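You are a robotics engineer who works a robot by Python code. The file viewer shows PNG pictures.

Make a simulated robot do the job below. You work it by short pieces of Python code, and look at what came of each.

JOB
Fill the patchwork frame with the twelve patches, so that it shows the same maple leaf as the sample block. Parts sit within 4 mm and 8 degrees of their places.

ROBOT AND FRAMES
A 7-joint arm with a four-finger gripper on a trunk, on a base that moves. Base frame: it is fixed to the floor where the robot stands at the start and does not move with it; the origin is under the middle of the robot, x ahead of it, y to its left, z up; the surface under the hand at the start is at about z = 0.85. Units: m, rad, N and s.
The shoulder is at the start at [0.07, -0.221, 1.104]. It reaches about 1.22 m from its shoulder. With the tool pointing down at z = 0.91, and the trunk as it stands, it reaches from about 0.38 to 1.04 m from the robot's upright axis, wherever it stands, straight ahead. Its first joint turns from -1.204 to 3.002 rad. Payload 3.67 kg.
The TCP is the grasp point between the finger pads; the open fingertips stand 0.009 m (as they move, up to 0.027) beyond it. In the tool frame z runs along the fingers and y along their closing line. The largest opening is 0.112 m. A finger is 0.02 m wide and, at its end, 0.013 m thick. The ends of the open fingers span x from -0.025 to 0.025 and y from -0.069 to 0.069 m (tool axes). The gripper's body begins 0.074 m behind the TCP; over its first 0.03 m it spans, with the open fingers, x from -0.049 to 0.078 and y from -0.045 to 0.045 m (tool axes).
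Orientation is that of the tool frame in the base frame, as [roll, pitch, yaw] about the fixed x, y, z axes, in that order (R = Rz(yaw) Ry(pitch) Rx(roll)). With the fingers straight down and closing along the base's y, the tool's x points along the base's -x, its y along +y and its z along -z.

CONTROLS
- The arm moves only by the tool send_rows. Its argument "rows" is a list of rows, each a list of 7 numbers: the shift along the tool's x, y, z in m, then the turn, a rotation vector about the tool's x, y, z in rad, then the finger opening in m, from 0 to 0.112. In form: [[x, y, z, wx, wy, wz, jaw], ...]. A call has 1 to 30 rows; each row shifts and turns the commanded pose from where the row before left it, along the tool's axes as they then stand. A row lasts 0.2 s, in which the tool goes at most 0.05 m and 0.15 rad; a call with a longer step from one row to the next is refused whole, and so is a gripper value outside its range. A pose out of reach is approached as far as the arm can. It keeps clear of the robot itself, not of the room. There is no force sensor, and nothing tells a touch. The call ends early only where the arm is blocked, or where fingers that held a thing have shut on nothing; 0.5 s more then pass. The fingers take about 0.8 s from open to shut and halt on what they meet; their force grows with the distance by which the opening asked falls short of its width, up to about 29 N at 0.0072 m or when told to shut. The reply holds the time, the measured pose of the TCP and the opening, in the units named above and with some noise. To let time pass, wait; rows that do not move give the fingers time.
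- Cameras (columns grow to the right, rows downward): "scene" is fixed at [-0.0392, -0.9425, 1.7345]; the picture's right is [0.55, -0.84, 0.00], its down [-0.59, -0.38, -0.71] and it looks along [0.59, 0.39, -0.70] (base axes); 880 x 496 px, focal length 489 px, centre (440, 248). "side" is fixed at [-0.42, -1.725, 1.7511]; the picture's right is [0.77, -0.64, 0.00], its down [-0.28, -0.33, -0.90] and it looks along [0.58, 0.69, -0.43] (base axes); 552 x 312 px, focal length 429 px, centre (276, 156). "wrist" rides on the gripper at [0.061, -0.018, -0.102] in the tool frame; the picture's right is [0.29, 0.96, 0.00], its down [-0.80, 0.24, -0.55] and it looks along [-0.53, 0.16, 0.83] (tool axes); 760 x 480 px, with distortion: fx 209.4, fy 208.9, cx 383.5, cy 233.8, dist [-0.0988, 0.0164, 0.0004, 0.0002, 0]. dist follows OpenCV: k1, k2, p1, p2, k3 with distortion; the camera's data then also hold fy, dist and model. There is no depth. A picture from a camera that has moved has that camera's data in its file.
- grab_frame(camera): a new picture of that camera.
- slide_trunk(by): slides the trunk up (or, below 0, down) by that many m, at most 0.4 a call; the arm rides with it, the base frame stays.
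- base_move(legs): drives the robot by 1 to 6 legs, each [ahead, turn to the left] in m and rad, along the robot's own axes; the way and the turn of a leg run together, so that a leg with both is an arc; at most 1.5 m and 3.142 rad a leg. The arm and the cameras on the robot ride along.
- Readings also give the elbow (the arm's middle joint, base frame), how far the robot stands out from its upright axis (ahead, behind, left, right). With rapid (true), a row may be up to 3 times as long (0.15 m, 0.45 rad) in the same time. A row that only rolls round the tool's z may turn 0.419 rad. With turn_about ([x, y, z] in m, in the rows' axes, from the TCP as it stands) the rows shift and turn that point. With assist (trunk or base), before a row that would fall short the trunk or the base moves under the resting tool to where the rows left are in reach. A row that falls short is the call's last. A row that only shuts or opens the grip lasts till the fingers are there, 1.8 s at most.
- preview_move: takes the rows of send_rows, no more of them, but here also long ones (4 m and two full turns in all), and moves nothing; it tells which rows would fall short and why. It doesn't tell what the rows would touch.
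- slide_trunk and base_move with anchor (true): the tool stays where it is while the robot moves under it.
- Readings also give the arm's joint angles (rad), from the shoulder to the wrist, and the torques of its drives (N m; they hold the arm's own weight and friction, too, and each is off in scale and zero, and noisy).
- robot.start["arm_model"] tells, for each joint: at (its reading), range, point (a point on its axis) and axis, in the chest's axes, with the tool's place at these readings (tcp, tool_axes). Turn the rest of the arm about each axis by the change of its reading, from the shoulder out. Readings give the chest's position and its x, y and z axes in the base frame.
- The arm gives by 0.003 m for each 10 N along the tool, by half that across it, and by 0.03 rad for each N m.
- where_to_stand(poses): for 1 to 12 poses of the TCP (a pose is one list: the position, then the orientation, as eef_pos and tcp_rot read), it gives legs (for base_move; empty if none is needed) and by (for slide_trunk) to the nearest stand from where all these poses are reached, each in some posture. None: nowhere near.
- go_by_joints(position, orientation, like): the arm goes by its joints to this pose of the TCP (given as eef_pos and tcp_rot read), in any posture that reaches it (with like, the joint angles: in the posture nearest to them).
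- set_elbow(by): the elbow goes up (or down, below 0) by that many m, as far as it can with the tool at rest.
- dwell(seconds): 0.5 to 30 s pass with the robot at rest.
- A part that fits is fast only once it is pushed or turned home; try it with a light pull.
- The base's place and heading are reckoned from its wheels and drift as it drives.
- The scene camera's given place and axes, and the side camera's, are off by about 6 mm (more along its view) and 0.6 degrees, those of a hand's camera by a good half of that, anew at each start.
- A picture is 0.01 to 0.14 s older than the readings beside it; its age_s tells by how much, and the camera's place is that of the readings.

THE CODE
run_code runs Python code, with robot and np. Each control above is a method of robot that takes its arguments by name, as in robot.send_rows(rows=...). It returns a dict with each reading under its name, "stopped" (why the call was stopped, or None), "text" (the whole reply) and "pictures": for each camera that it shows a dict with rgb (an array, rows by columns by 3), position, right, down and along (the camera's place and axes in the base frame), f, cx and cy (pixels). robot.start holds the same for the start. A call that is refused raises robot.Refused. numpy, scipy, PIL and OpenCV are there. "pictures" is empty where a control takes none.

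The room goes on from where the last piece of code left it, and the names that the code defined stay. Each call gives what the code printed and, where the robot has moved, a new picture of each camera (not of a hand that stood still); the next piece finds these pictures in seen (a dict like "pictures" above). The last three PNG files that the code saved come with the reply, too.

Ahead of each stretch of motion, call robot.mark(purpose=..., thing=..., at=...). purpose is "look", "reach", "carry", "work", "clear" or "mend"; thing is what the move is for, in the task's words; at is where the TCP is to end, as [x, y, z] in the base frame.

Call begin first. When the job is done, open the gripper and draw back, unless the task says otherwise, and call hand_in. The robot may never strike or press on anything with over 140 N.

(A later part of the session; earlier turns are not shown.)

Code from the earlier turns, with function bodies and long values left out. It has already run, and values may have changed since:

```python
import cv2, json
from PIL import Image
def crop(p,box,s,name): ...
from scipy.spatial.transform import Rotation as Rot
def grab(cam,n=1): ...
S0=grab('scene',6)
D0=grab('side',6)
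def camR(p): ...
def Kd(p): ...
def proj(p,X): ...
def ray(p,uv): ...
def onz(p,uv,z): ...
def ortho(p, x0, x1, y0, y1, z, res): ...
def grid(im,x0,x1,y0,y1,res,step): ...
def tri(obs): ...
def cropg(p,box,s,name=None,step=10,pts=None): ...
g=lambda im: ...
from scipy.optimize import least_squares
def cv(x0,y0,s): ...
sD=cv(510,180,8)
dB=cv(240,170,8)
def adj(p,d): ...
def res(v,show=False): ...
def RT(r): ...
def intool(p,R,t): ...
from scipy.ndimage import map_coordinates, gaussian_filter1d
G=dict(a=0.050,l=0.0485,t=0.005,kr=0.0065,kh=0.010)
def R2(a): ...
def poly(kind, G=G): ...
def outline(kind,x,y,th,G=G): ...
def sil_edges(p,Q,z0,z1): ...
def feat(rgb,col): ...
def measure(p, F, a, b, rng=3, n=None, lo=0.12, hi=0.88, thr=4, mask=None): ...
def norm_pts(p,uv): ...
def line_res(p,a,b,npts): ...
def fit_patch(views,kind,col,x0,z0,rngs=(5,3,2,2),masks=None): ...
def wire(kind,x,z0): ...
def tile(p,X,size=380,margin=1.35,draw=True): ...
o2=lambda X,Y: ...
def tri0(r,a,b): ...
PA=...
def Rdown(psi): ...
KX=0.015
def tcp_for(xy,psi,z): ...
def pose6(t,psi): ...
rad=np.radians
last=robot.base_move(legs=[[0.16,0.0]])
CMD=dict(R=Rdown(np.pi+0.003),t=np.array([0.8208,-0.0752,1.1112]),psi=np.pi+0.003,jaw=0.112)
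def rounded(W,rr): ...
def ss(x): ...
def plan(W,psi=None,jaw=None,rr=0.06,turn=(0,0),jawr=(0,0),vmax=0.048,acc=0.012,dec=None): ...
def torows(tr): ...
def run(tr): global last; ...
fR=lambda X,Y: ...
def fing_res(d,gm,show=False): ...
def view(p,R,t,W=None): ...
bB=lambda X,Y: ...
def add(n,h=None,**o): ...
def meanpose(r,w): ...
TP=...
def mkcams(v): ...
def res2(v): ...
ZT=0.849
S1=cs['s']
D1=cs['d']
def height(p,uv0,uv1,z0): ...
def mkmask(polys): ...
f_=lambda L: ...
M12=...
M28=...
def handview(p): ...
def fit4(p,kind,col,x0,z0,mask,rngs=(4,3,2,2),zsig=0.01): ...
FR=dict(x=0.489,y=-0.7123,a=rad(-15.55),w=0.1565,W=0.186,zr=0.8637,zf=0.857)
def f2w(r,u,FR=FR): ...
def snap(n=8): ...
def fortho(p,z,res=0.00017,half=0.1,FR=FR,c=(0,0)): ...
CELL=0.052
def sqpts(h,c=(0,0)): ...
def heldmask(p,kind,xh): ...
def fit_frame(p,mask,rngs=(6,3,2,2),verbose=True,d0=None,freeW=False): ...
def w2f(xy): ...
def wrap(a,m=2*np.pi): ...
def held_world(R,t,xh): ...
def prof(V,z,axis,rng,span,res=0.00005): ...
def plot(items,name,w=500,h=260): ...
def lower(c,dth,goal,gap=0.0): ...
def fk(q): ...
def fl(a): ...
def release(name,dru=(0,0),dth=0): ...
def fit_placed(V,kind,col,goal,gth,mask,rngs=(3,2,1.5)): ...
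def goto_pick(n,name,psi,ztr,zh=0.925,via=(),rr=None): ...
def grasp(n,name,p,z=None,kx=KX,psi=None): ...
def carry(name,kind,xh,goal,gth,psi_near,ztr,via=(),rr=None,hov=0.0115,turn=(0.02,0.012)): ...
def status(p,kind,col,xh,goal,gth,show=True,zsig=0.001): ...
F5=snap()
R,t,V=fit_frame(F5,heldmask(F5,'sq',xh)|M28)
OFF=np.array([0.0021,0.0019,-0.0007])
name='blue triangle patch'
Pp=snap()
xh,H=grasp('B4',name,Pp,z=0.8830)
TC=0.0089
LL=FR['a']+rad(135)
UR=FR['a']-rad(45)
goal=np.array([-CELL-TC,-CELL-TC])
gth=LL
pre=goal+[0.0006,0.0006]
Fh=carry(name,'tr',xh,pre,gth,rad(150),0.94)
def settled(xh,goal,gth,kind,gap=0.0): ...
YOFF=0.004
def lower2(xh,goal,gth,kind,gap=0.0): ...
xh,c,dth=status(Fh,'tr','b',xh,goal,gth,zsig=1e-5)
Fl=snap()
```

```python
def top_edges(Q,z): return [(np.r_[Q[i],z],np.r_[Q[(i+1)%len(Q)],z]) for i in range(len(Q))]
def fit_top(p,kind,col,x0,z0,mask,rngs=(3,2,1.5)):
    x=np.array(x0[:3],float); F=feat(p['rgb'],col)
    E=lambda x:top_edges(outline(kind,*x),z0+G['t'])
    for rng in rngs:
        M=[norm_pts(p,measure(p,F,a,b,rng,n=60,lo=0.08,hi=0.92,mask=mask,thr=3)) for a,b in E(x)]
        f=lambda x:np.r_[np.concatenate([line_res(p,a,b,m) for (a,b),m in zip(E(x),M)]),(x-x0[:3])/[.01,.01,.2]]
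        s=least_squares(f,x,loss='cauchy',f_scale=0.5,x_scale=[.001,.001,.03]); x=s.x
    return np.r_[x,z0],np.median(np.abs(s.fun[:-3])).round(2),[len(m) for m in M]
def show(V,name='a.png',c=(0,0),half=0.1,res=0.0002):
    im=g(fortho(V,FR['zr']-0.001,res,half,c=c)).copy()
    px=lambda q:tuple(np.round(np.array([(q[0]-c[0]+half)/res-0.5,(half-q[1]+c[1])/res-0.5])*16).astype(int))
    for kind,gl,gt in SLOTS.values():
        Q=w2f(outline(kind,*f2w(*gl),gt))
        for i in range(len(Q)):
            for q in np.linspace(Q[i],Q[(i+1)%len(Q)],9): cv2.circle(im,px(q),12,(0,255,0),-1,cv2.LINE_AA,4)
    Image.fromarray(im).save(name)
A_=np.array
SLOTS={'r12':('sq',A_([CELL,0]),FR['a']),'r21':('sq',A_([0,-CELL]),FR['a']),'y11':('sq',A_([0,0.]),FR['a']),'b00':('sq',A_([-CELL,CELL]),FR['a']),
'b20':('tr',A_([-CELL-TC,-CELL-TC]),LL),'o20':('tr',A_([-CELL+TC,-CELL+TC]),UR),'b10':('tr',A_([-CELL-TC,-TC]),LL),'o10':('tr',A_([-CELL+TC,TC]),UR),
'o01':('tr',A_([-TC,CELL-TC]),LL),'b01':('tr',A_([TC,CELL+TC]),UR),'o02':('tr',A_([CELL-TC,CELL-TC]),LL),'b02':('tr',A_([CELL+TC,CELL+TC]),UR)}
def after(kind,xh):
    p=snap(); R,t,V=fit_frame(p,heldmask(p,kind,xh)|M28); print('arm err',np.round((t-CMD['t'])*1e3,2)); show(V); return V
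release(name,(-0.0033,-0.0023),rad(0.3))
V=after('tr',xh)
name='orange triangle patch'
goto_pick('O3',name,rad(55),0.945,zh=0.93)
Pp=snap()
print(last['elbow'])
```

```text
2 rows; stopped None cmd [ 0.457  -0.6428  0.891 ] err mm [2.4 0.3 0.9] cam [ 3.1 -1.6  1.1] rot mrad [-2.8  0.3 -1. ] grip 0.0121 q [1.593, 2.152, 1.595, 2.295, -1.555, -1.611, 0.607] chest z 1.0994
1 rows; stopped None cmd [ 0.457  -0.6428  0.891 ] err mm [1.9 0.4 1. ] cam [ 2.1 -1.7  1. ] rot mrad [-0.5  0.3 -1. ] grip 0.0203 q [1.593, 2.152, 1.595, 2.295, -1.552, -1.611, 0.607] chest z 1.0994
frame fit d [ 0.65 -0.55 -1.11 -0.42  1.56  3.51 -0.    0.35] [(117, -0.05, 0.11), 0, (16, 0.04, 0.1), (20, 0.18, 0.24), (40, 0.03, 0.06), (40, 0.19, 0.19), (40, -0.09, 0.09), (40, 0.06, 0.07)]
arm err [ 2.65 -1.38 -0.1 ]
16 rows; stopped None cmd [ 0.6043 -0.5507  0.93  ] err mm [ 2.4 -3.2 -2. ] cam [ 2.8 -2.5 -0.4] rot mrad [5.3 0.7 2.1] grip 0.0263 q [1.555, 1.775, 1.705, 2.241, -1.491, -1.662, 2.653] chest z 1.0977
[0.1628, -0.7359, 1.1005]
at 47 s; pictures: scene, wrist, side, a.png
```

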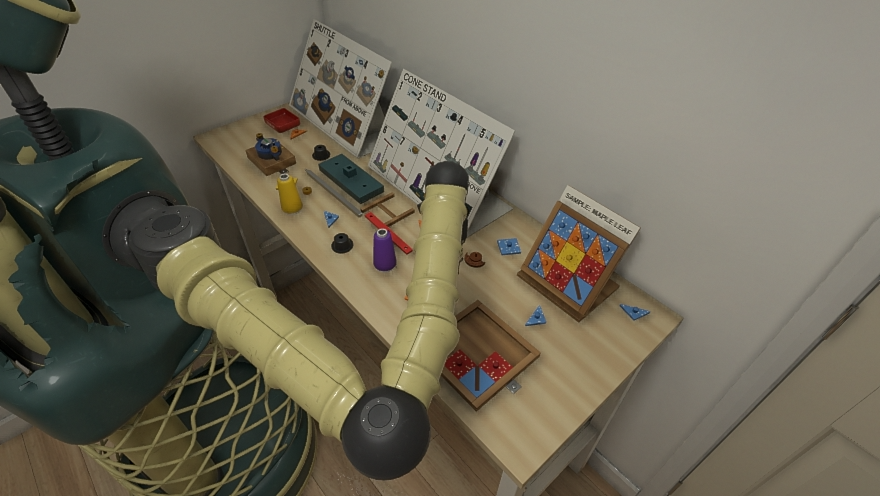

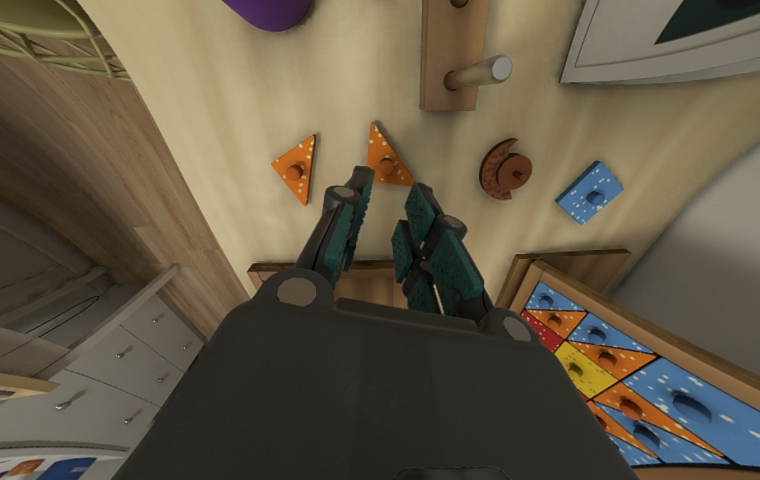

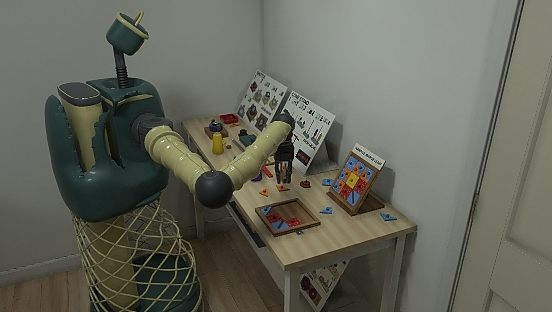

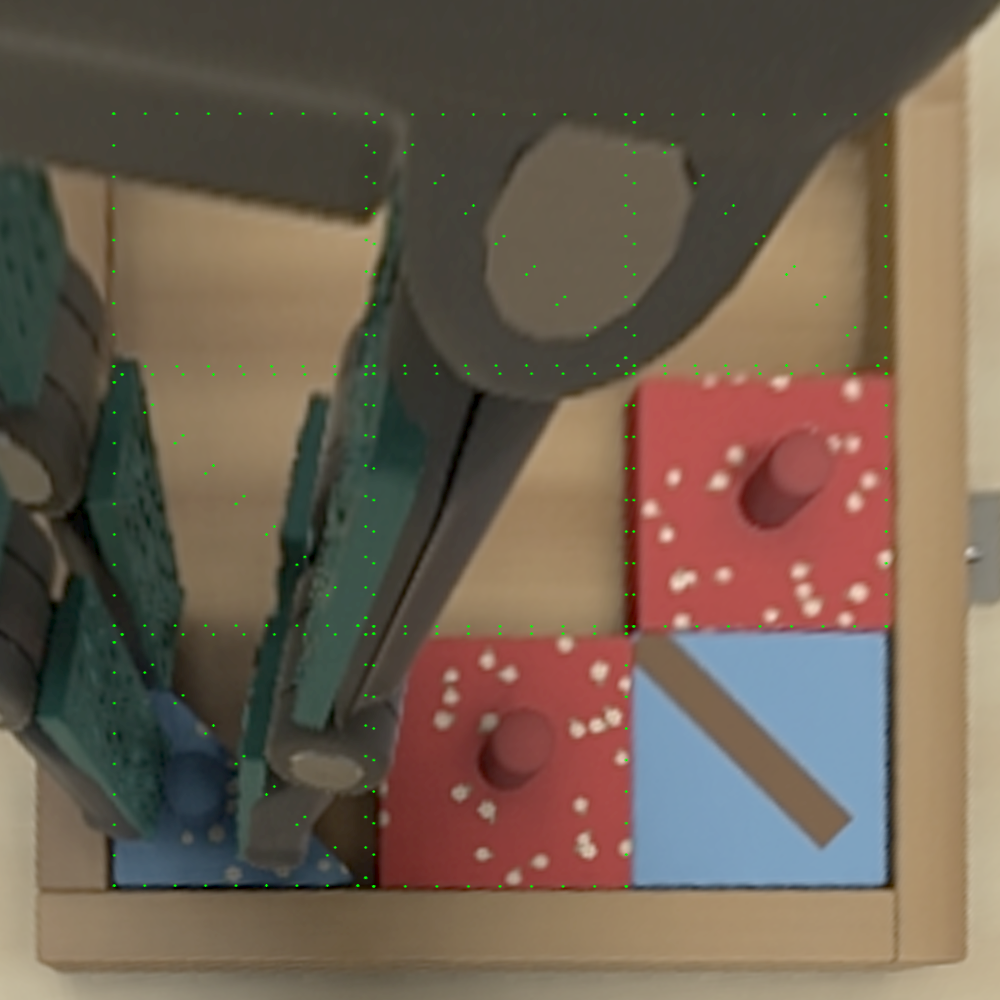

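```python
Vp=view(Pp,Pp['R'],Pp['t'])
for n in('O4','BS'):
    k,col,x0=PA[n]; print(n,fit4(Vp,k,col,x0,ZT,M28,rngs=(7,4,2,2),zsig=1e-5),x0)
xh,H=grasp('O3',name,Pp,z=0.8838,kx=0.0165)
print(fit_top(handview(H),'tr','o',xh,-0.0345,M12))
xh=fit4(handview(H),'tr','o',xh[:3],-0.0345,M12,zsig=1e-5,rngs=(2,1.5))[0]
cropg(g(H['rgb']),(310,110,480,300),5,'b.png')
OFF=np.array([0.0023,0.0003,-0.0007])
kind,goal,gth=SLOTS['o20']; pre=goal+[0.0003,0.0022]
Fh=carry(name,'tr',xh,pre,gth,rad(150),0.935,turn=(0.03,0.015))
x_,c,dth=status(Fh,'tr','o',xh,pre,gth,zsig=1e-5); show(Fh['V'])
```

```text
O4 (array([ 0.5389, -0.516 ,  2.5404,  0.849 ]), np.float64(0.3), [60, 60, 59]) [ 0.5395 -0.5172  2.538 ]
BS (array([ 0.8046, -0.6252,  0.7108,  0.849 ]), np.float64(0.07), [60, 60, 60, 60]) [ 0.807  -0.624   0.7135]
patch [ 0.6147 -0.5362 -2.7998  0.85  ] 0.27 [41, 54, 41] move [ -1.6   3.6 -46.2]
7 rows; stopped None cmd [ 0.6027 -0.5471  0.8838] err mm [ 1.2  1.9 -1.2] cam [ 1.3  0.8 -0.3] rot mrad [-0.2  3.3  4.1] grip 0.0122 q [1.522, 1.78, 1.63, 2.258, -1.555, -1.574, 2.663] chest z 1.0976
in hand [ 0.016   0.0009 -3.775  -0.0345] 0.15 [0, 28, 24] turned -0.88
(array([ 0.0169,  0.0011, -3.7771, -0.0345]), np.float64(0.14), [0, 27, 26])
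17 rows; stopped None cmd [ 0.4737 -0.6662  0.9027] err mm [ 2.2 -1.1 -0.5] cam [ 1.2 -0.1  0.4] rot mrad [-5.3 -3.1 -2.2] grip 0.0122 q [1.585, 2.115, 1.623, 2.231, -1.543, -1.625, 0.546] chest z 1.0994
frame fit d [ 1.8  -0.08 -0.37  1.18  2.84  2.4   0.    0.3 ] [(120, -0.0, 0.15), (4, -0.0, 0.01), (47, -0.08, 0.11), (120, 0.07, 0.14), (40, 0.01, 0.09), (40, 0.39, 0.39), (40, 0.01, 0.08), (40, -0.05, 0.06)]
held [ 0.0176  0.0013 -3.7348 -0.0345] 0.15 [0, 29, 14] | off goal mm [1.33 0.03] over floor 11.87 deg 2.13
arm err [ 3.64 -1.1  -0.3 ] [-5.3  0.   0.9] t 53.4 chest [0.0, -0.0007, 1.0]
at 53 s; pictures: scene, wrist, side, b.png, a.png
```

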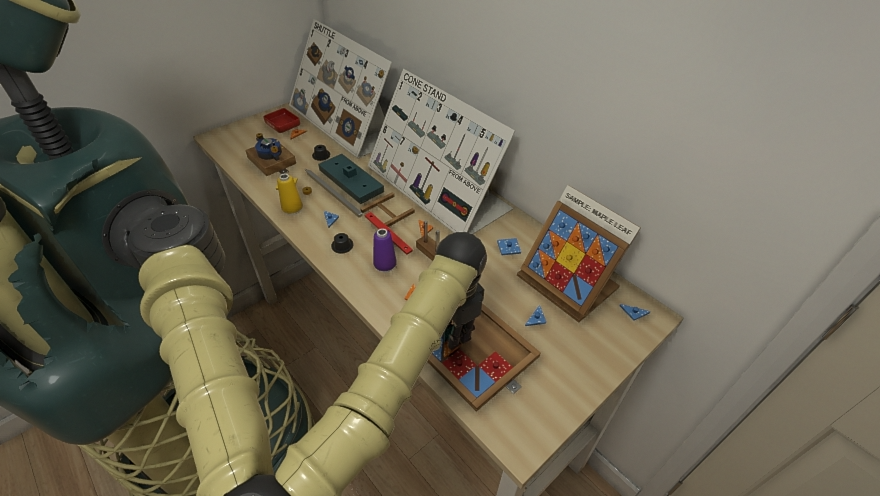

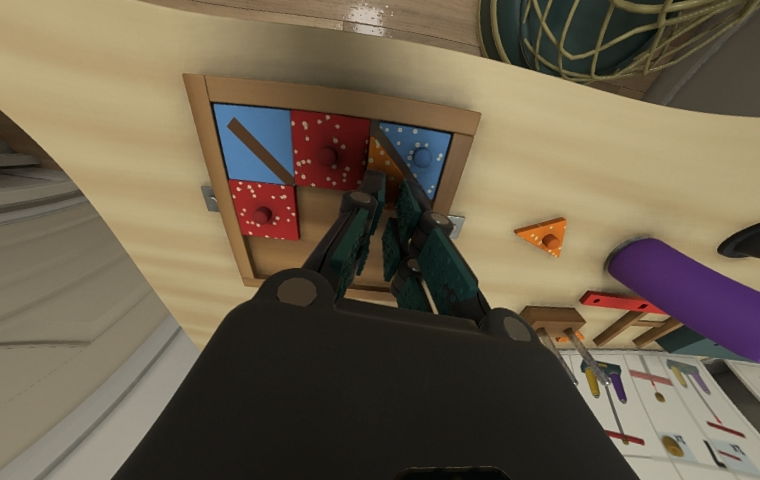

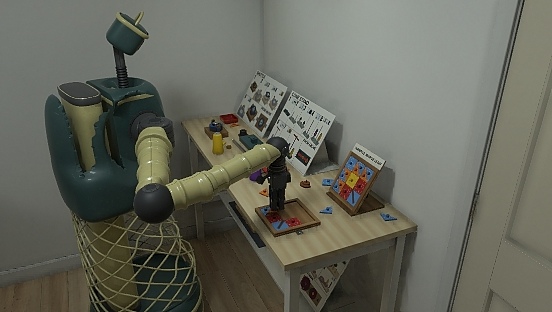

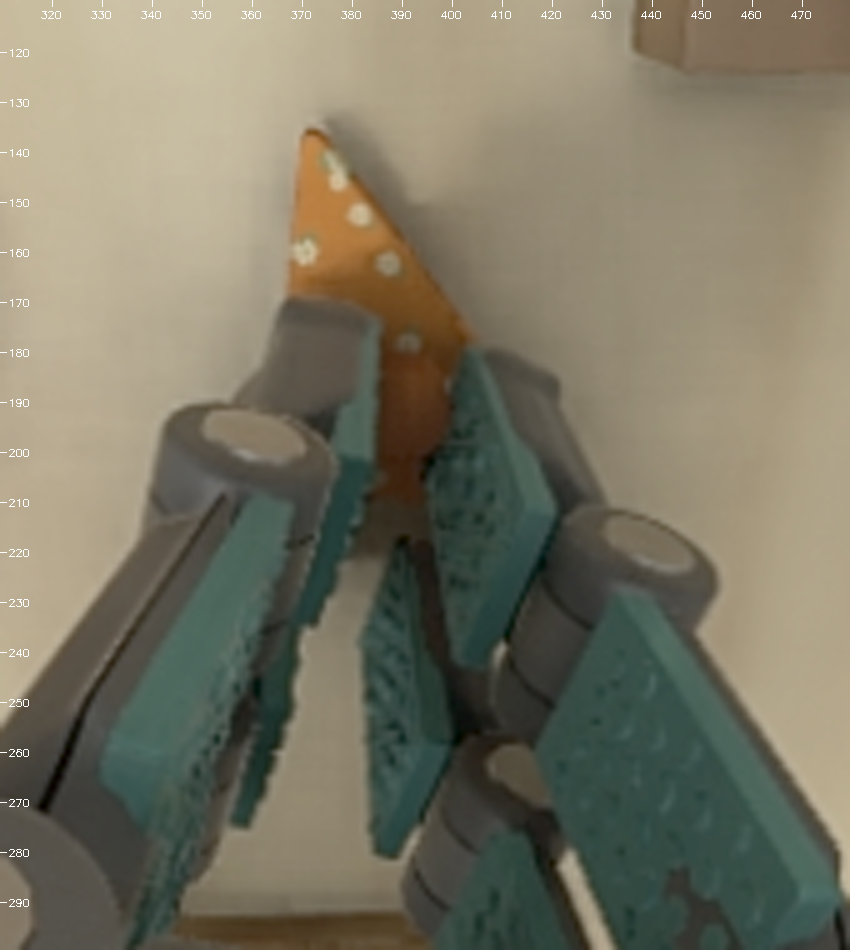

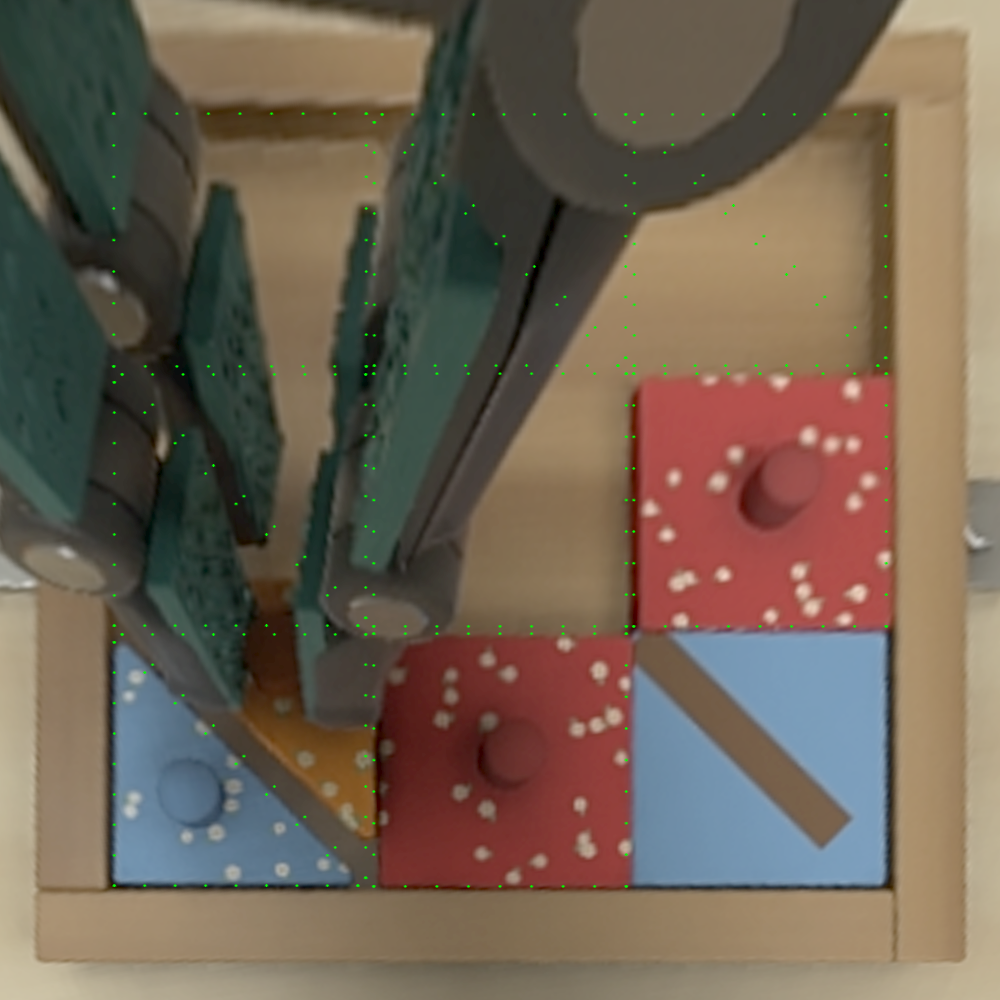

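```python
def handortho(p,z,half=0.04,res=0.00015):
    hv=handview(p); return g(ortho(hv,KX-half,KX+half,-half,half,z,res)).copy()
def handcheck(ps,kind,xh,name='b.png'):
    ims=[]; half=0.04; res=0.00015
    for p in ps:
        im=handortho(p,xh[3]+G['t']); Q=outline(kind,*xh[:3])
        for i in range(len(Q)):
            for q in np.linspace(Q[i],Q[(i+1)%len(Q)],22): cv2.circle(im,(int((half-q[1])/res*16),int((KX+half-q[0])/res*16)),12,(0,255,0),-1,cv2.LINE_AA,4)
        ims.append(im)
    Image.fromarray(np.hstack(ims)).save(name)
def slip(p0,p1,kind,xh):
    hv=handview(p0); Q=outline(kind,*xh[:3]); m=np.zeros((480,760),np.uint8)
    cv2.fillPoly(m,[np.round(proj(hv,np.c_[Q,np.full(len(Q),xh[3]+G['t'])])).astype(np.int32)],1)
    m=cv2.erode(m,np.ones((5,5),np.uint8))&(1-M12); vv,uu=np.nonzero(m)
    X=onz(hv,np.c_[uu,vv],xh[3]+G['t'])
    def hp(p):
        f=np.log(p['rgb'].astype(float).mean(-1)+5); return cv2.GaussianBlur(f,(0,0),0.7)-cv2.GaussianBlur(f,(0,0),1.6)
    a,b=hp(p0),hp(p1)
    def f(d):
        Y=np.c_[(X[:,:2]-xh[:2])@R2(d[2]).T+xh[:2]+d[:2],X[:,2]]; uv=proj(hv,Y)
        return map_coordinates(b,[uv[:,1],uv[:,0]],order=1)*d[3]-a[vv,uu]
    s=least_squares(f,[1e-5,1e-5,1e-4,1],x_scale=[.001,.001,.05,1],loss='soft_l1',f_scale=0.02)
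    return s.x[:3]
def status(p,kind,xh,goal,gth,H=None):
    if H is not None:
        d=slip(H,p,kind,xh); print('slip mm,mrad',np.round(d*1e3,2)); xh=xh+np.r_[d,0]
    R,t,V=fit_frame(p,heldmask(p,kind,xh)); p['V']=V; p['Rf']=R; p['tf']=t
    c,th=held_world(R,t,xh); per=np.pi/2 if kind=='sq' else 2*np.pi
    dth=wrap(th-gth,per)
    print('off goal mm',np.round((w2f(c)-goal)*1e3,2),'over floor',round((c[2]-FR['zf'])*1e3,2),'deg',round(np.degrees(dth),2))
    print('arm err',np.round((t-p['cmd']['t'])*1e3,2),np.round(Rot.from_matrix(R@p['cmd']['R'].T).as_rotvec()*1e3,1),'t',p['r']['time_s'],'chest',p['r']['chest axes'][2])
    show(V); return c,dth
print(xh)
c,dth=status(Fh,'tr',xh,goal,gth,H); handcheck([H,Fh],'tr',xh)
print(fit_top(Fh['V'],'tr','b',np.r_[f2w(*SLOTS['b20'][1]),LL],FR['zf'],heldmask(Fh,'tr',xh)))
```

```text
[ 0.016   0.0009 -3.775  -0.0345]
slip mm,mrad [ -0.07   0.06 -12.42]
frame fit d [ 1.8  -0.08 -0.37  1.18  2.84  2.4   0.    0.3 ] [(120, -0.0, 0.15), (4, -0.0, 0.01), (47, -0.08, 0.11), (120, 0.07, 0.14), (40, 0.01, 0.09), (40, 0.39, 0.39), (40, 0.01, 0.08), (40, -0.05, 0.06)]
off goal mm [1.55 3.96] over floor 11.87 deg -0.89
arm err [ 3.64 -1.1  -0.3 ] [-5.3  0.   0.9] t 53.4 chest [0.0, -0.0007, 1.0]
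(array([ 0.4466, -0.6369,  2.0807,  0.856 ]), np.float64(0.14), [60, 23, 60])
at 53 s; pictures: a.png, b.png
```

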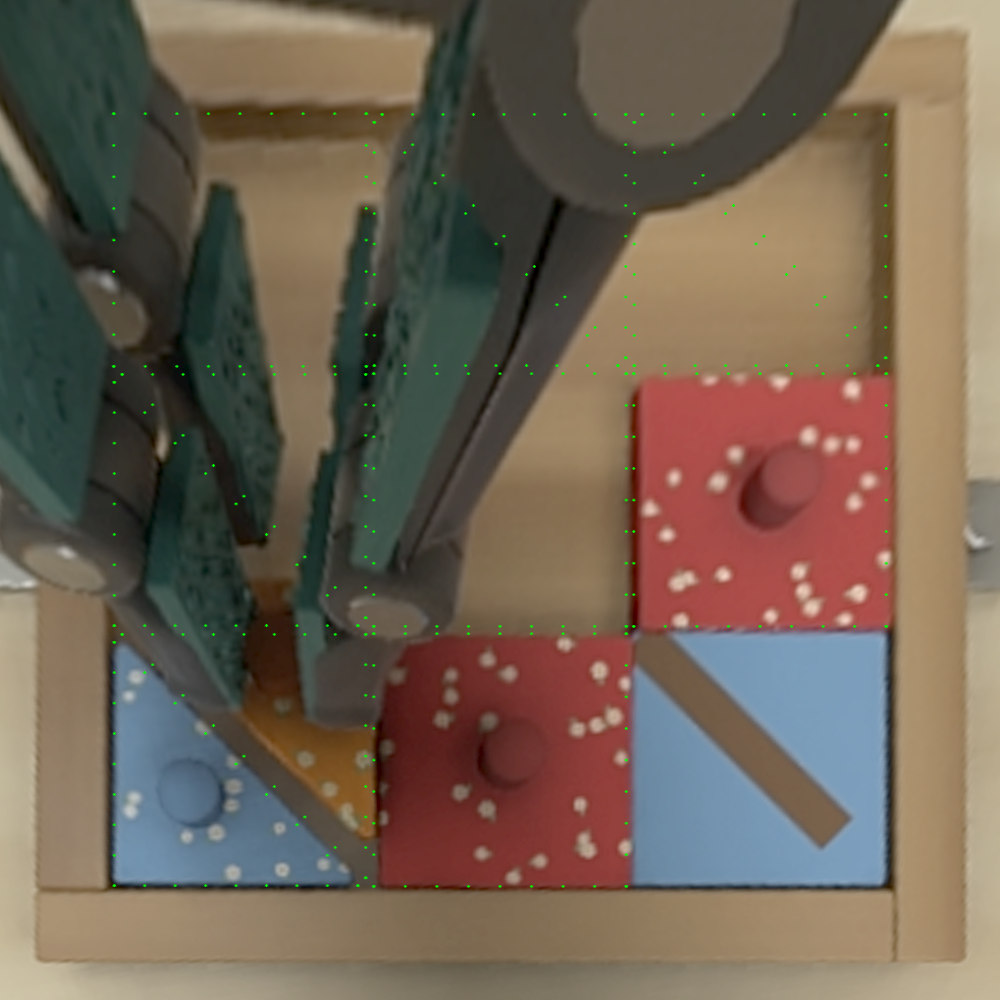

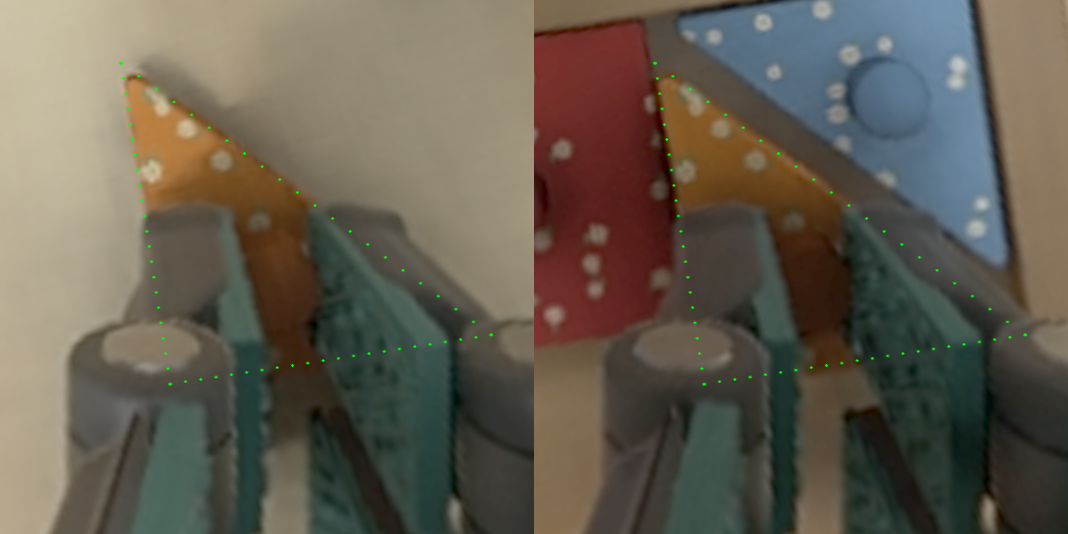

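```python
lower(c,dth*0.6,goal+[0.0005,0.0012],gap=0.0003)
Fl=snap(); c,dth=status(Fl,'tr',xh,goal,gth,H)
```

```text
6 rows; stopped None cmd [ 0.4713 -0.6644  0.8911] err mm [ 1.1 -0.4  0.4] cam [ 1.  -0.6  1. ] rot mrad [-4.5 -1.3 -0.5] grip 0.0122 q [1.581, 2.126, 1.599, 2.239, -1.557, -1.6, 0.536] chest z 1.0994
slip mm,mrad [-0.05  0.04 -9.85]
frame fit d [ 0.55 -0.43 -1.07 -0.03  1.34  1.41  0.    0.31] [(120, -0.02, 0.09), 0, (42, -0.01, 0.07), (20, 0.19, 0.19), (40, -0.02, 0.09), (40, 0.24, 0.24), (40, -0.09, 0.09), (40, 0.06, 0.07)]
off goal mm [ 1.16 -0.74] over floor 0.26 deg -0.22
arm err [ 1.66 -1.15 -0.35] [-4.   0.4  0.7] t 54.9 chest [-0.0001, -0.0007, 1.0]
at 55 s; pictures: scene, wrist, side, a.png
```

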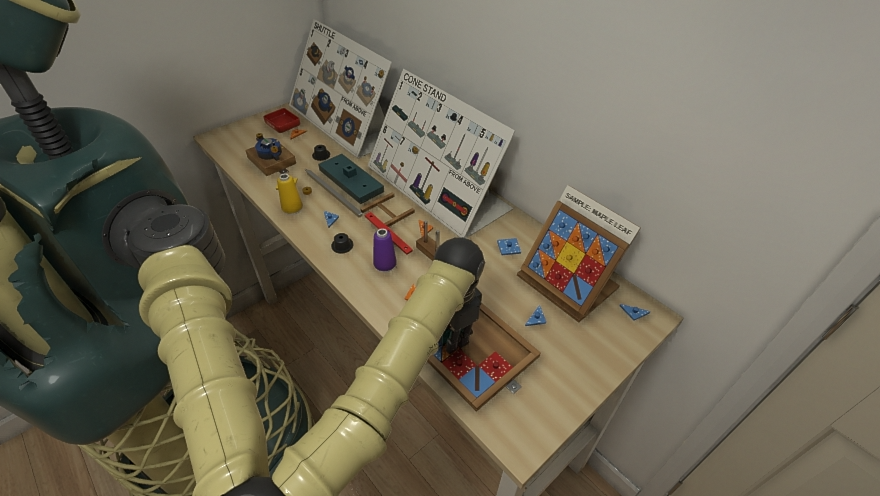

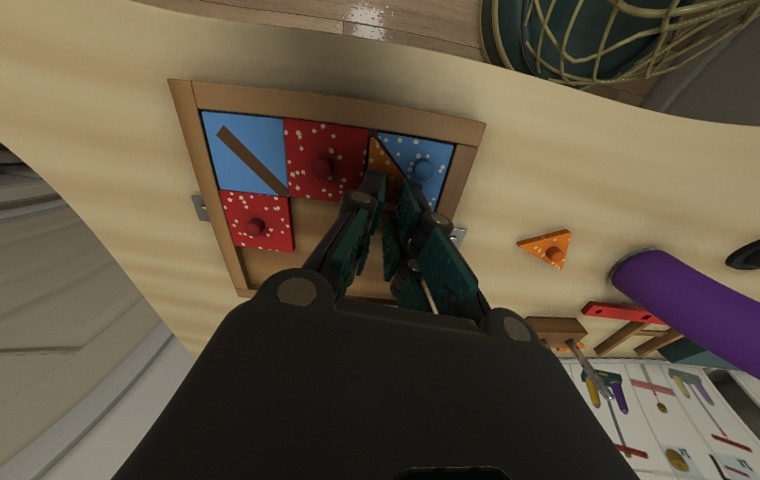

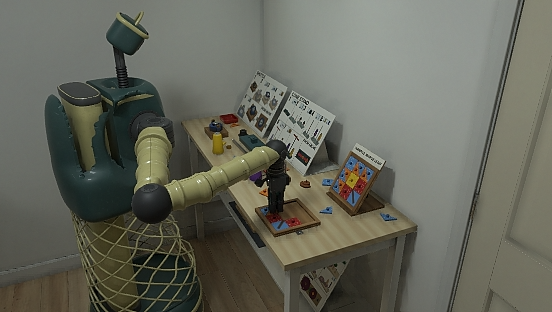

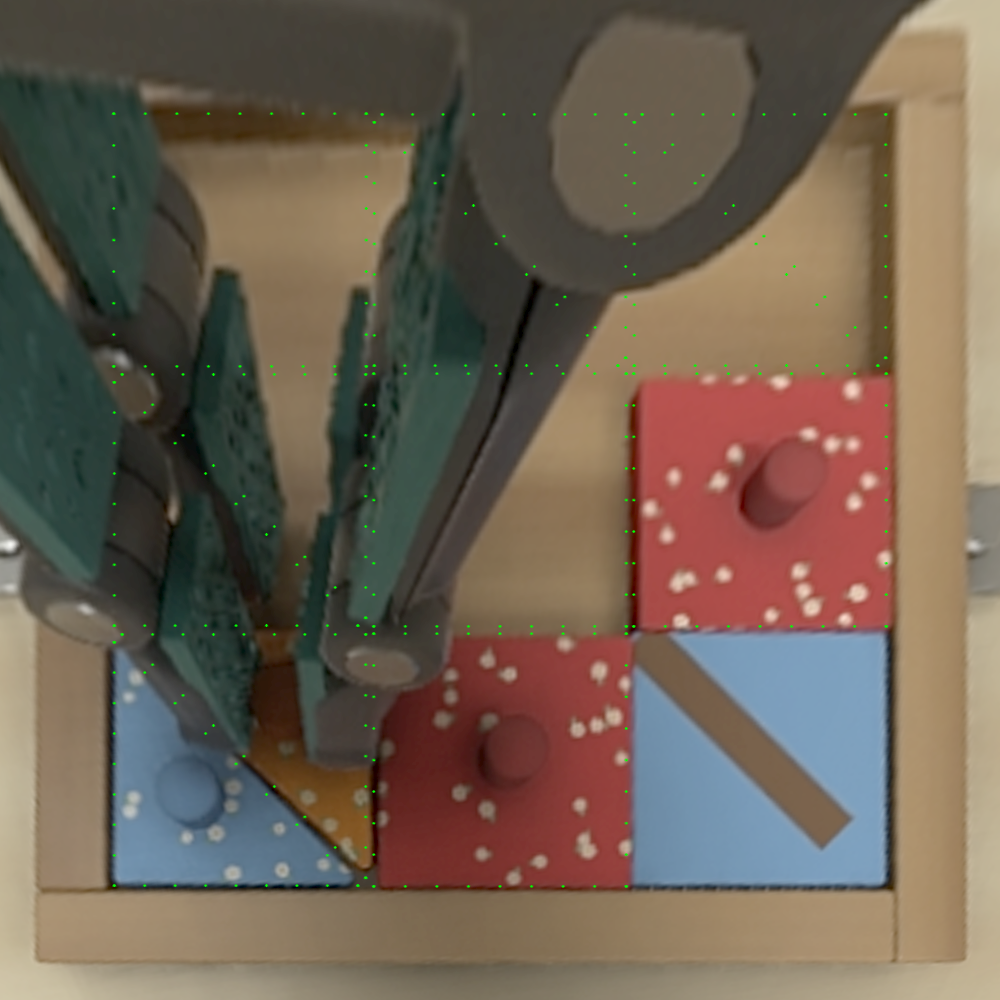

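```python
def boxpts(x0,x1,y0,y1,z0,z1):
    c=np.array([[x,y,z] for x in(x0,x1) for y in(y0,y1) for z in(z0,z1)]); L=[]
    for i in range(8):
        for j in range(i):
            if np.sum(c[i]!=c[j])==1: L.append(np.linspace(c[i],c[j],14))
    return np.concatenate(L)
B=boxpts(-.049,.049,-.045,.045,-.15,-.074)@TP['w'][0].T+TP['w'][1]+[0.002,0,0]
a=cropg(g(S0['rgb']),(235,0,335,140),6,pts=proj(S1,B)); b=cropg(g(D0['rgb']),(195,40,255,110),12,pts=proj(D1,B))
Image.fromarray(np.hstack([a,b])).save('a.png')
rt=np.array([np.sin(FR['a']),-np.cos(FR['a'])])
for n,a,b in [('signTL',sD(459,37),(355.6,143)),('signTR',sD(1046,378),(385.5,159.5)),('baseBR',sD(878,845),dB(1158,290))]:
    X=tri([(S1,a),(D1,b)])[0]; print(n,X,(PA['B3'][2][:2]-X[:2])@rt,(PA['BS'][2][:2]-X[:2])@rt)
```

```text
signTL [ 0.8571 -0.7173  1.0558] 0.2527469560495834 -0.07645728035805337
signTR [ 0.8066 -0.8991  1.0619] 0.06412668707755165 -0.26507754933008515
baseBR [ 0.8315 -0.9042  0.8554] 0.06588617628950673 -0.2633180601181301
at 55 s; pictures: a.png
```

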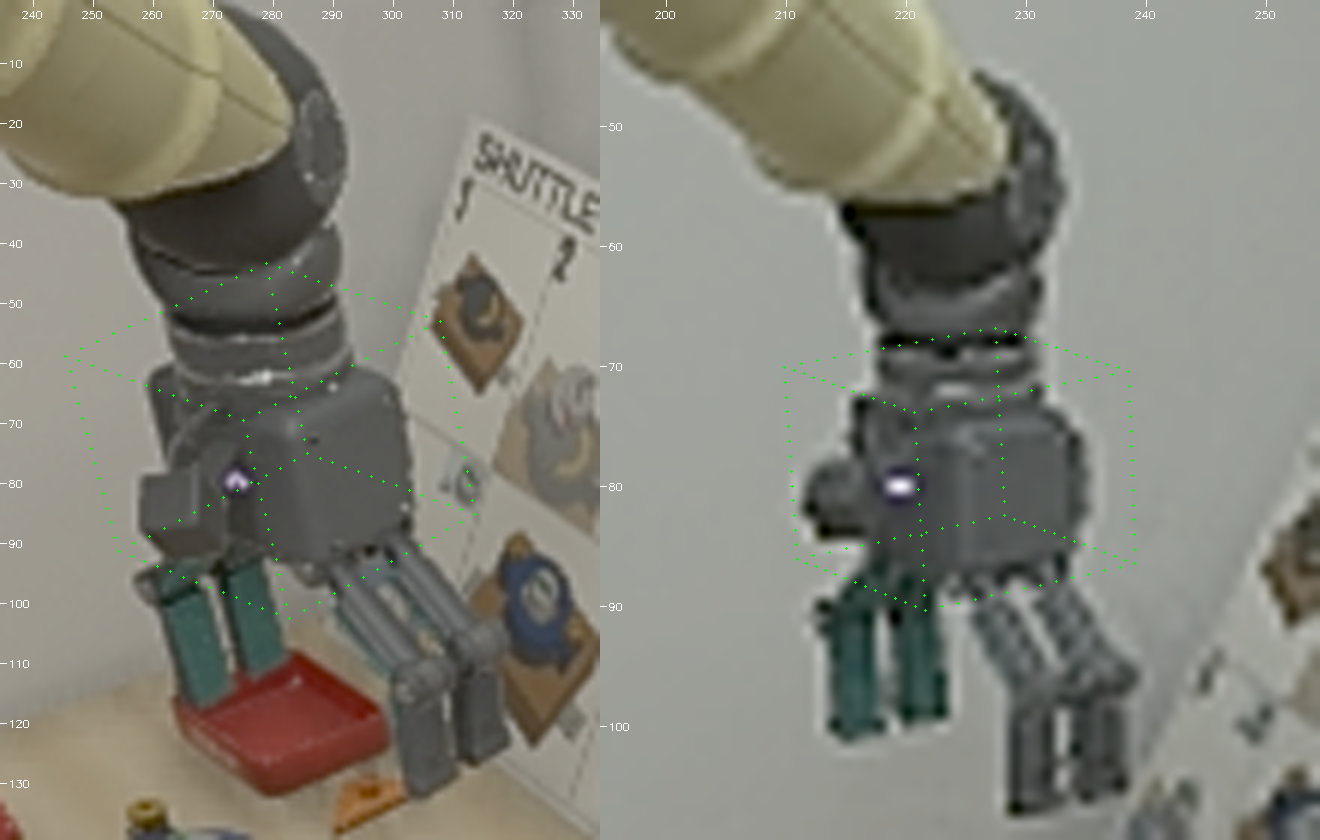

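```python
release(name)
V=after('tr',xh)
name='blue triangle patch'
OFF=np.array([0.0035,0.002,-0.0007]); PA['B3'][2][:2]+=[-0.0015,0]
goto_pick('B3',name,rad(164.3),0.945,via=[np.r_[f2w(0.163,0.14),0.945]],rr=[(0.04,0.05),0.12,(0.05,0.02)])
Pp=snap(); print(last['elbow'])
```

```text
1 rows; stopped None cmd [ 0.4713 -0.6644  0.8911] err mm [ 1.4 -0.3  0.8] cam [ 1.3 -0.6  1.5] rot mrad [-3.7  0.5 -0.5] grip 0.0204 q [1.58, 2.126, 1.599, 2.238, -1.555, -1.602, 0.536] chest z 1.0994
frame fit d [ 0.5  -0.46 -1.12  0.35  1.48  1.51  0.    0.3 ] [(120, -0.01, 0.1), (1, 0.26, 0.26), (39, -0.02, 0.1), (20, 0.27, 0.3), (40, -0.1, 0.13), (40, 0.26, 0.26), (40, -0.08, 0.08), (40, 0.06, 0.07)]
arm err [ 1.83 -1.08 -0.01]
15 rows; stopped None cmd [ 0.7875 -0.9637  0.925 ] err mm [4.8 3.1 2.9] cam [3.3 2.5 1.7] rot mrad [-1.7 -3.7 -5.6] grip 0.0263 q [1.592, 1.407, 1.724, 1.073, -1.686, -1.709, -0.063] chest z 1.103
[0.3558, -0.7255, 1.1076]
at 60 s; pictures: scene, wrist, side, a.png
```

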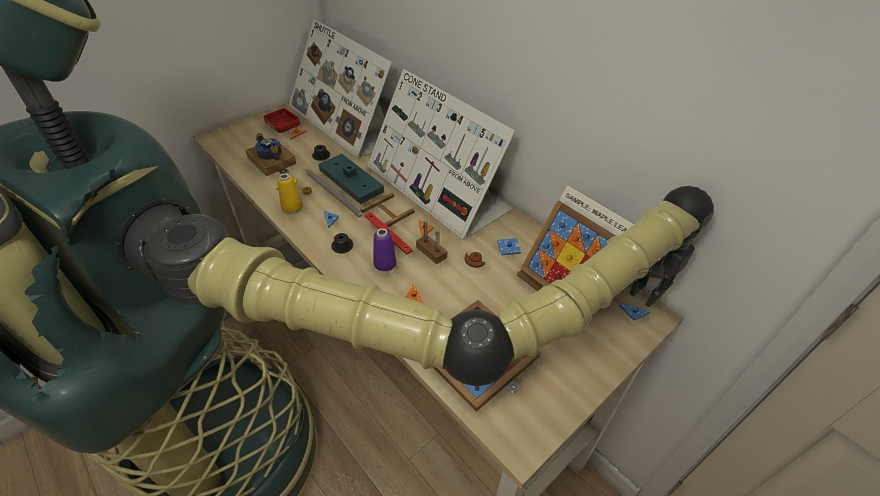

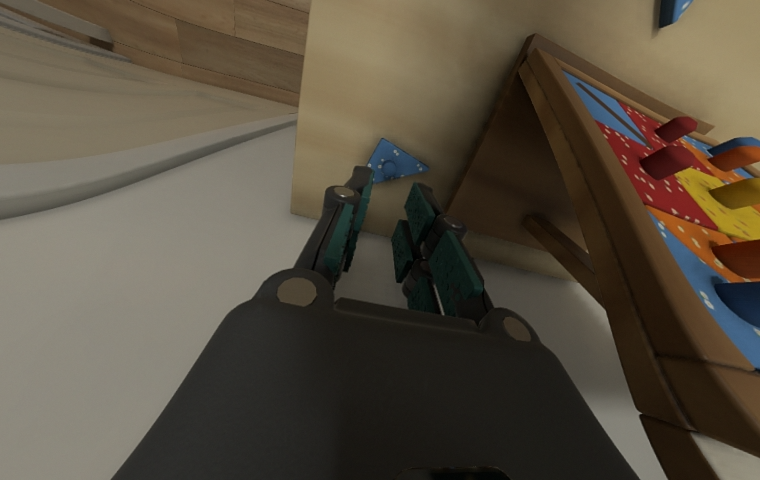

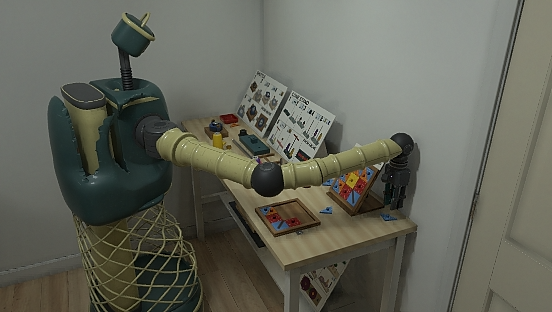

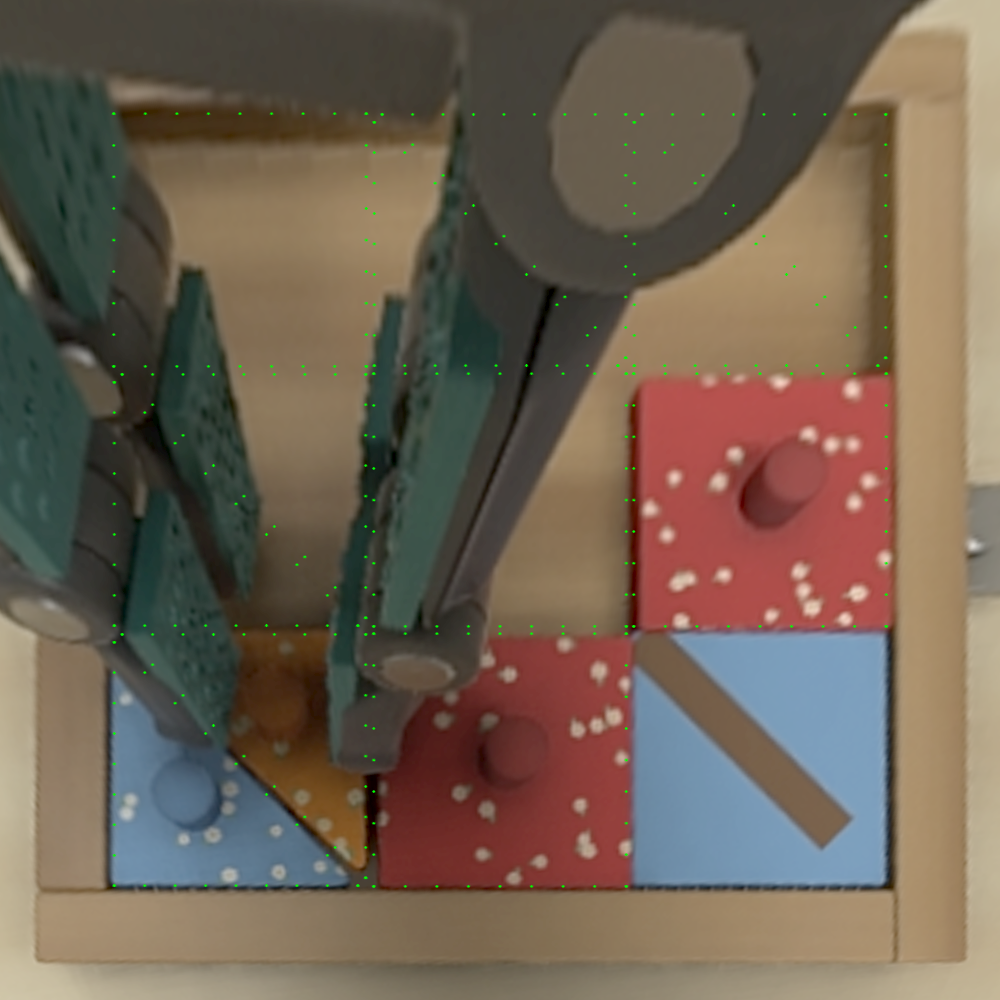

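```python
G['l']=0.0492
xh,H=grasp('B3',name,Pp,z=0.8830)
zh=np.clip(ZT+0.0005-H['t'][2],-0.0355,-0.034); print('zh',zh)
xh=fit4(handview(H),'tr','b',xh[:3],zh,M12,zsig=1e-5,rngs=(2,1.5))[0]; print(xh)
OFF=np.array([0.002,-0.0008,-0.0005])
kind,goal,gth=SLOTS['b10']; pre=goal+[0.0015,0.002]
Fh=carry(name,'tr',xh,pre,gth,rad(90),0.945,via=[np.r_[f2w(0.163,0.12),0.945]],rr=[(0.045,0.05),0.11,(0.05,0.03)],turn=(0.22,0.015))
c,dth=status(Fh,'tr',xh,goal,gth,H); handcheck([H,Fh],'tr',xh)
```

```text
patch [ 0.7749 -0.957  -2.8835  0.8492] 0.1 [30, 43, 60] move [ -2.4   0.1 -42. ]
6 rows; stopped None cmd [ 0.785  -0.9636  0.883 ] err mm [ 4.6  4.5 -0.2] cam [ 4.4  4.4 -0.2] rot mrad [-3.2 -5.3 -1.6] grip 0.012 q [1.545, 1.419, 1.679, 1.08, -1.646, -1.625, -0.063] chest z 1.1029
in hand [ 0.0151  0.     -5.7444 -0.0347] 0.08 [10, 10, 60] turned 0.38
zh -0.034
[ 0.0153  0.0001 -5.7435 -0.034 ]
20 rows; stopped None cmd [ 0.4959 -0.6677  0.902 ] err mm [ 0.4 -1.9 -2.3] cam [ 0.8 -2.9 -2.3] rot mrad [ 7.  -0.8 -3.2] grip 0.012 q [1.656, 2.07, 1.574, 2.201, -1.555, -1.658, 1.737] chest z 1.1
slip mm,mrad [-0.17 -0.11  6.89]
frame fit d [ 1.62 -0.41 -0.82  0.72 -0.49  3.03 -0.    0.35] [(14, -0.08, 0.09), (35, -0.03, 0.12), (20, 0.12, 0.12), (120, -0.05, 0.13), (6, 0.42, 0.42), 0, (40, -0.07, 0.07), (40, 0.21, 0.21)]
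off goal mm [3.02 2.64] over floor 8.79 deg 0.17
arm err [ 2.1  -2.52 -3.32] [ 7.3 -0.3  0.2] t 67.0 chest [0.0, -0.0031, 1.0]
at 67 s; pictures: scene, wrist, side, a.png, b.png
```

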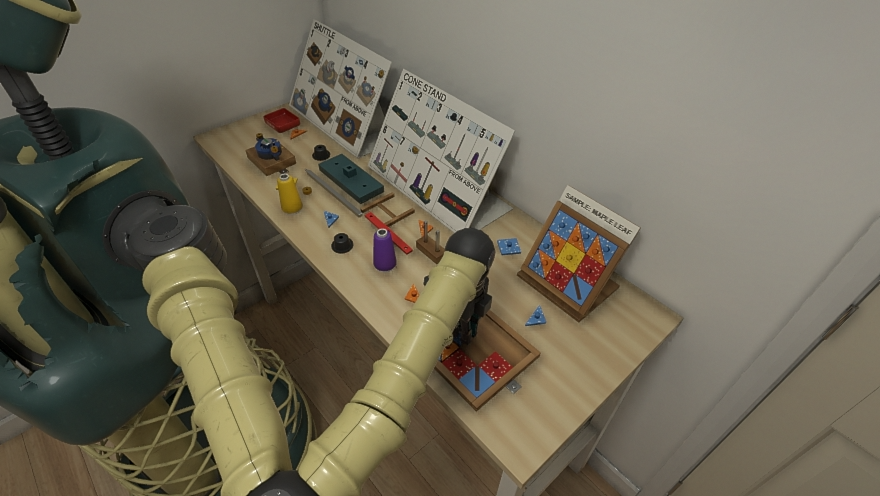

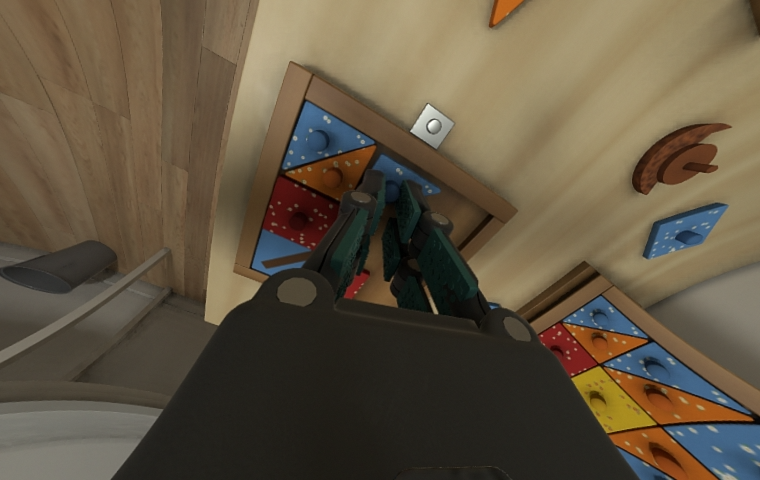

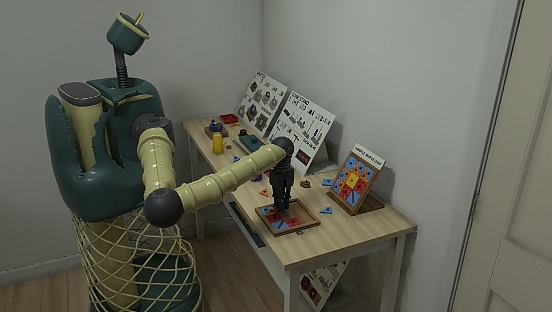

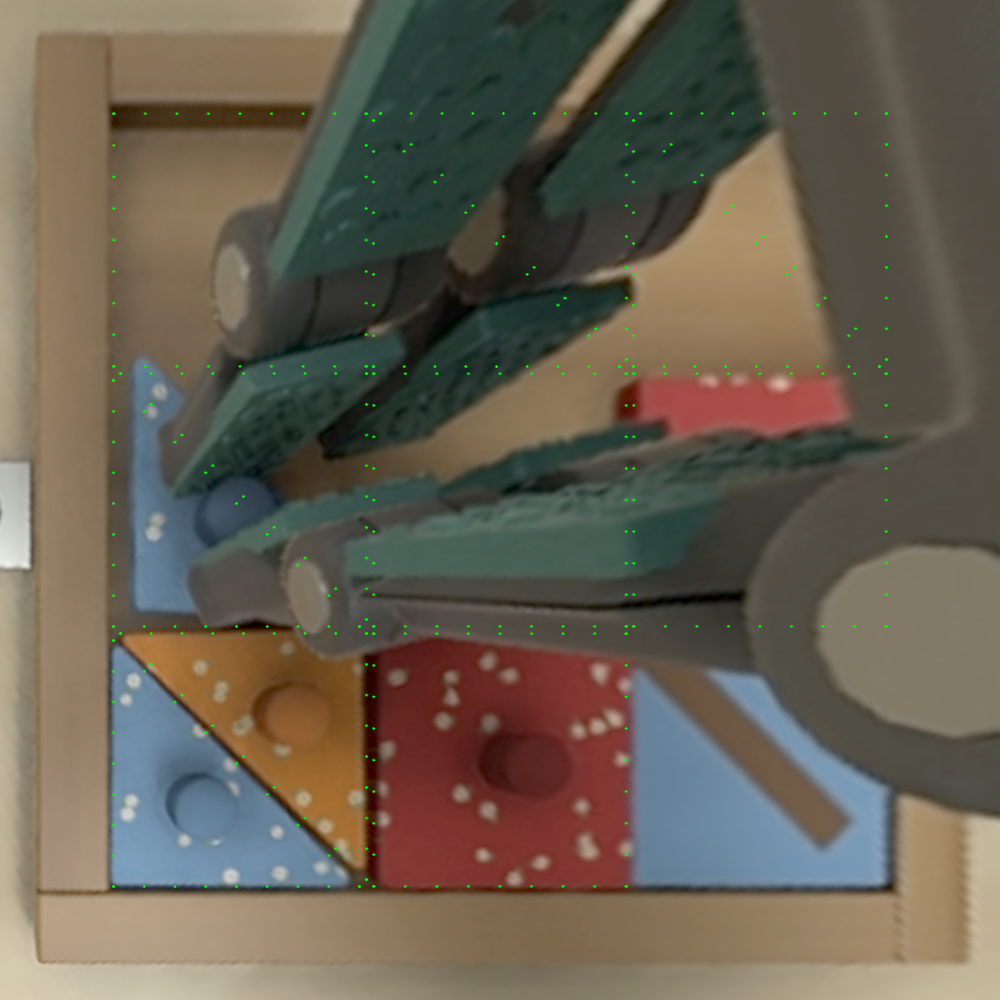

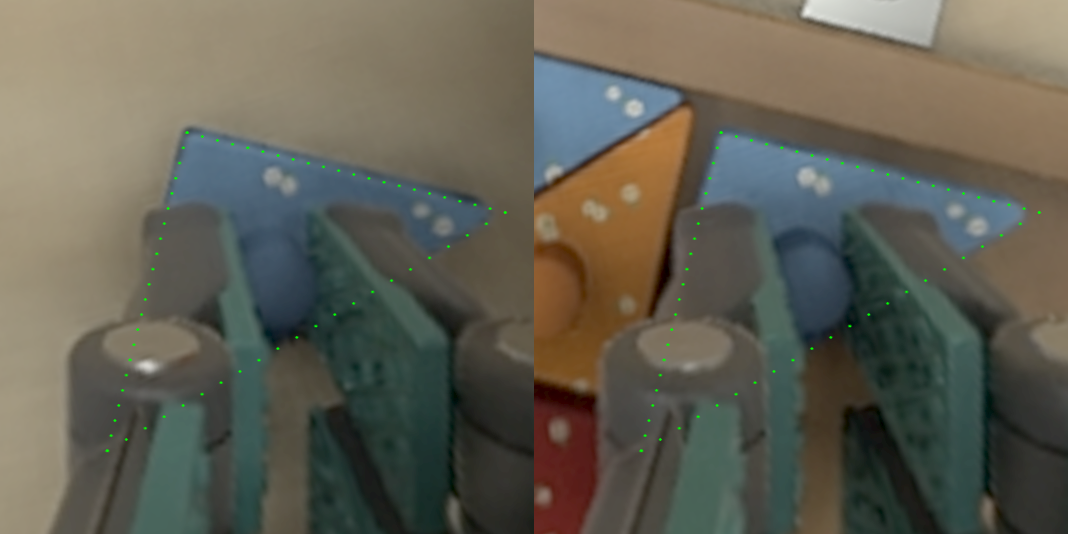

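```python
def lower3(c,dth,goal,xh,gap=0.0003,ez=-0.0006):
    t0_=CMD['t'].copy(); p0=CMD['psi']; d=f2w(*goal)-c[:2]; H=t0_[2]-(FR['zf']+gap-xh[3]-ez); free=max(H+gap-0.0085,0.0005)
    zs=[0.25*free,0.6*free,free,free+0.35*(H-free),free+0.75*(H-free),H]; fr=[0.7,1,1,1,1,1]
    run([(t0_+np.r_[d*f,-z],p0-dth*f,CMD['jaw']) for z,f in zip(zs,fr)])
lower3(c,0.002,goal+[0.0033,0.0016],xh,gap=0.0005)
Fl=snap(); c,dth=status(Fl,'tr',xh,goal,gth,H)
```

```text
6 rows; stopped None cmd [ 0.4948 -0.6677  0.8911] err mm [ 2.  -0.9  0.4] cam [ 0.1 -0.9  1.2] rot mrad [ 2.  -0.5 -0.1] grip 0.012 q [1.653, 2.073, 1.555, 2.201, -1.567, -1.637, 1.733] chest z 1.0988
slip mm,mrad [-0.22 -0.04  8.79]
frame fit d [ 1.2  -0.23 -0.81  1.22 -0.92  2.3  -0.    0.37] [(12, 0.1, 0.13), (34, -0.01, 0.11), (20, 0.26, 0.27), (120, -0.07, 0.13), (2, 0.37, 0.37), 0, (38, -0.05, 0.05), (40, 0.24, 0.24)]
off goal mm [2.07 1.31] over floor 1.08 deg 0.33
arm err [ 2.24 -1.04 -0.06] [ 2.8 -0.2  3. ] t 68.6 chest [-0.0002, 0.0, 1.0]
at 69 s; pictures: scene, wrist, side, a.png
```

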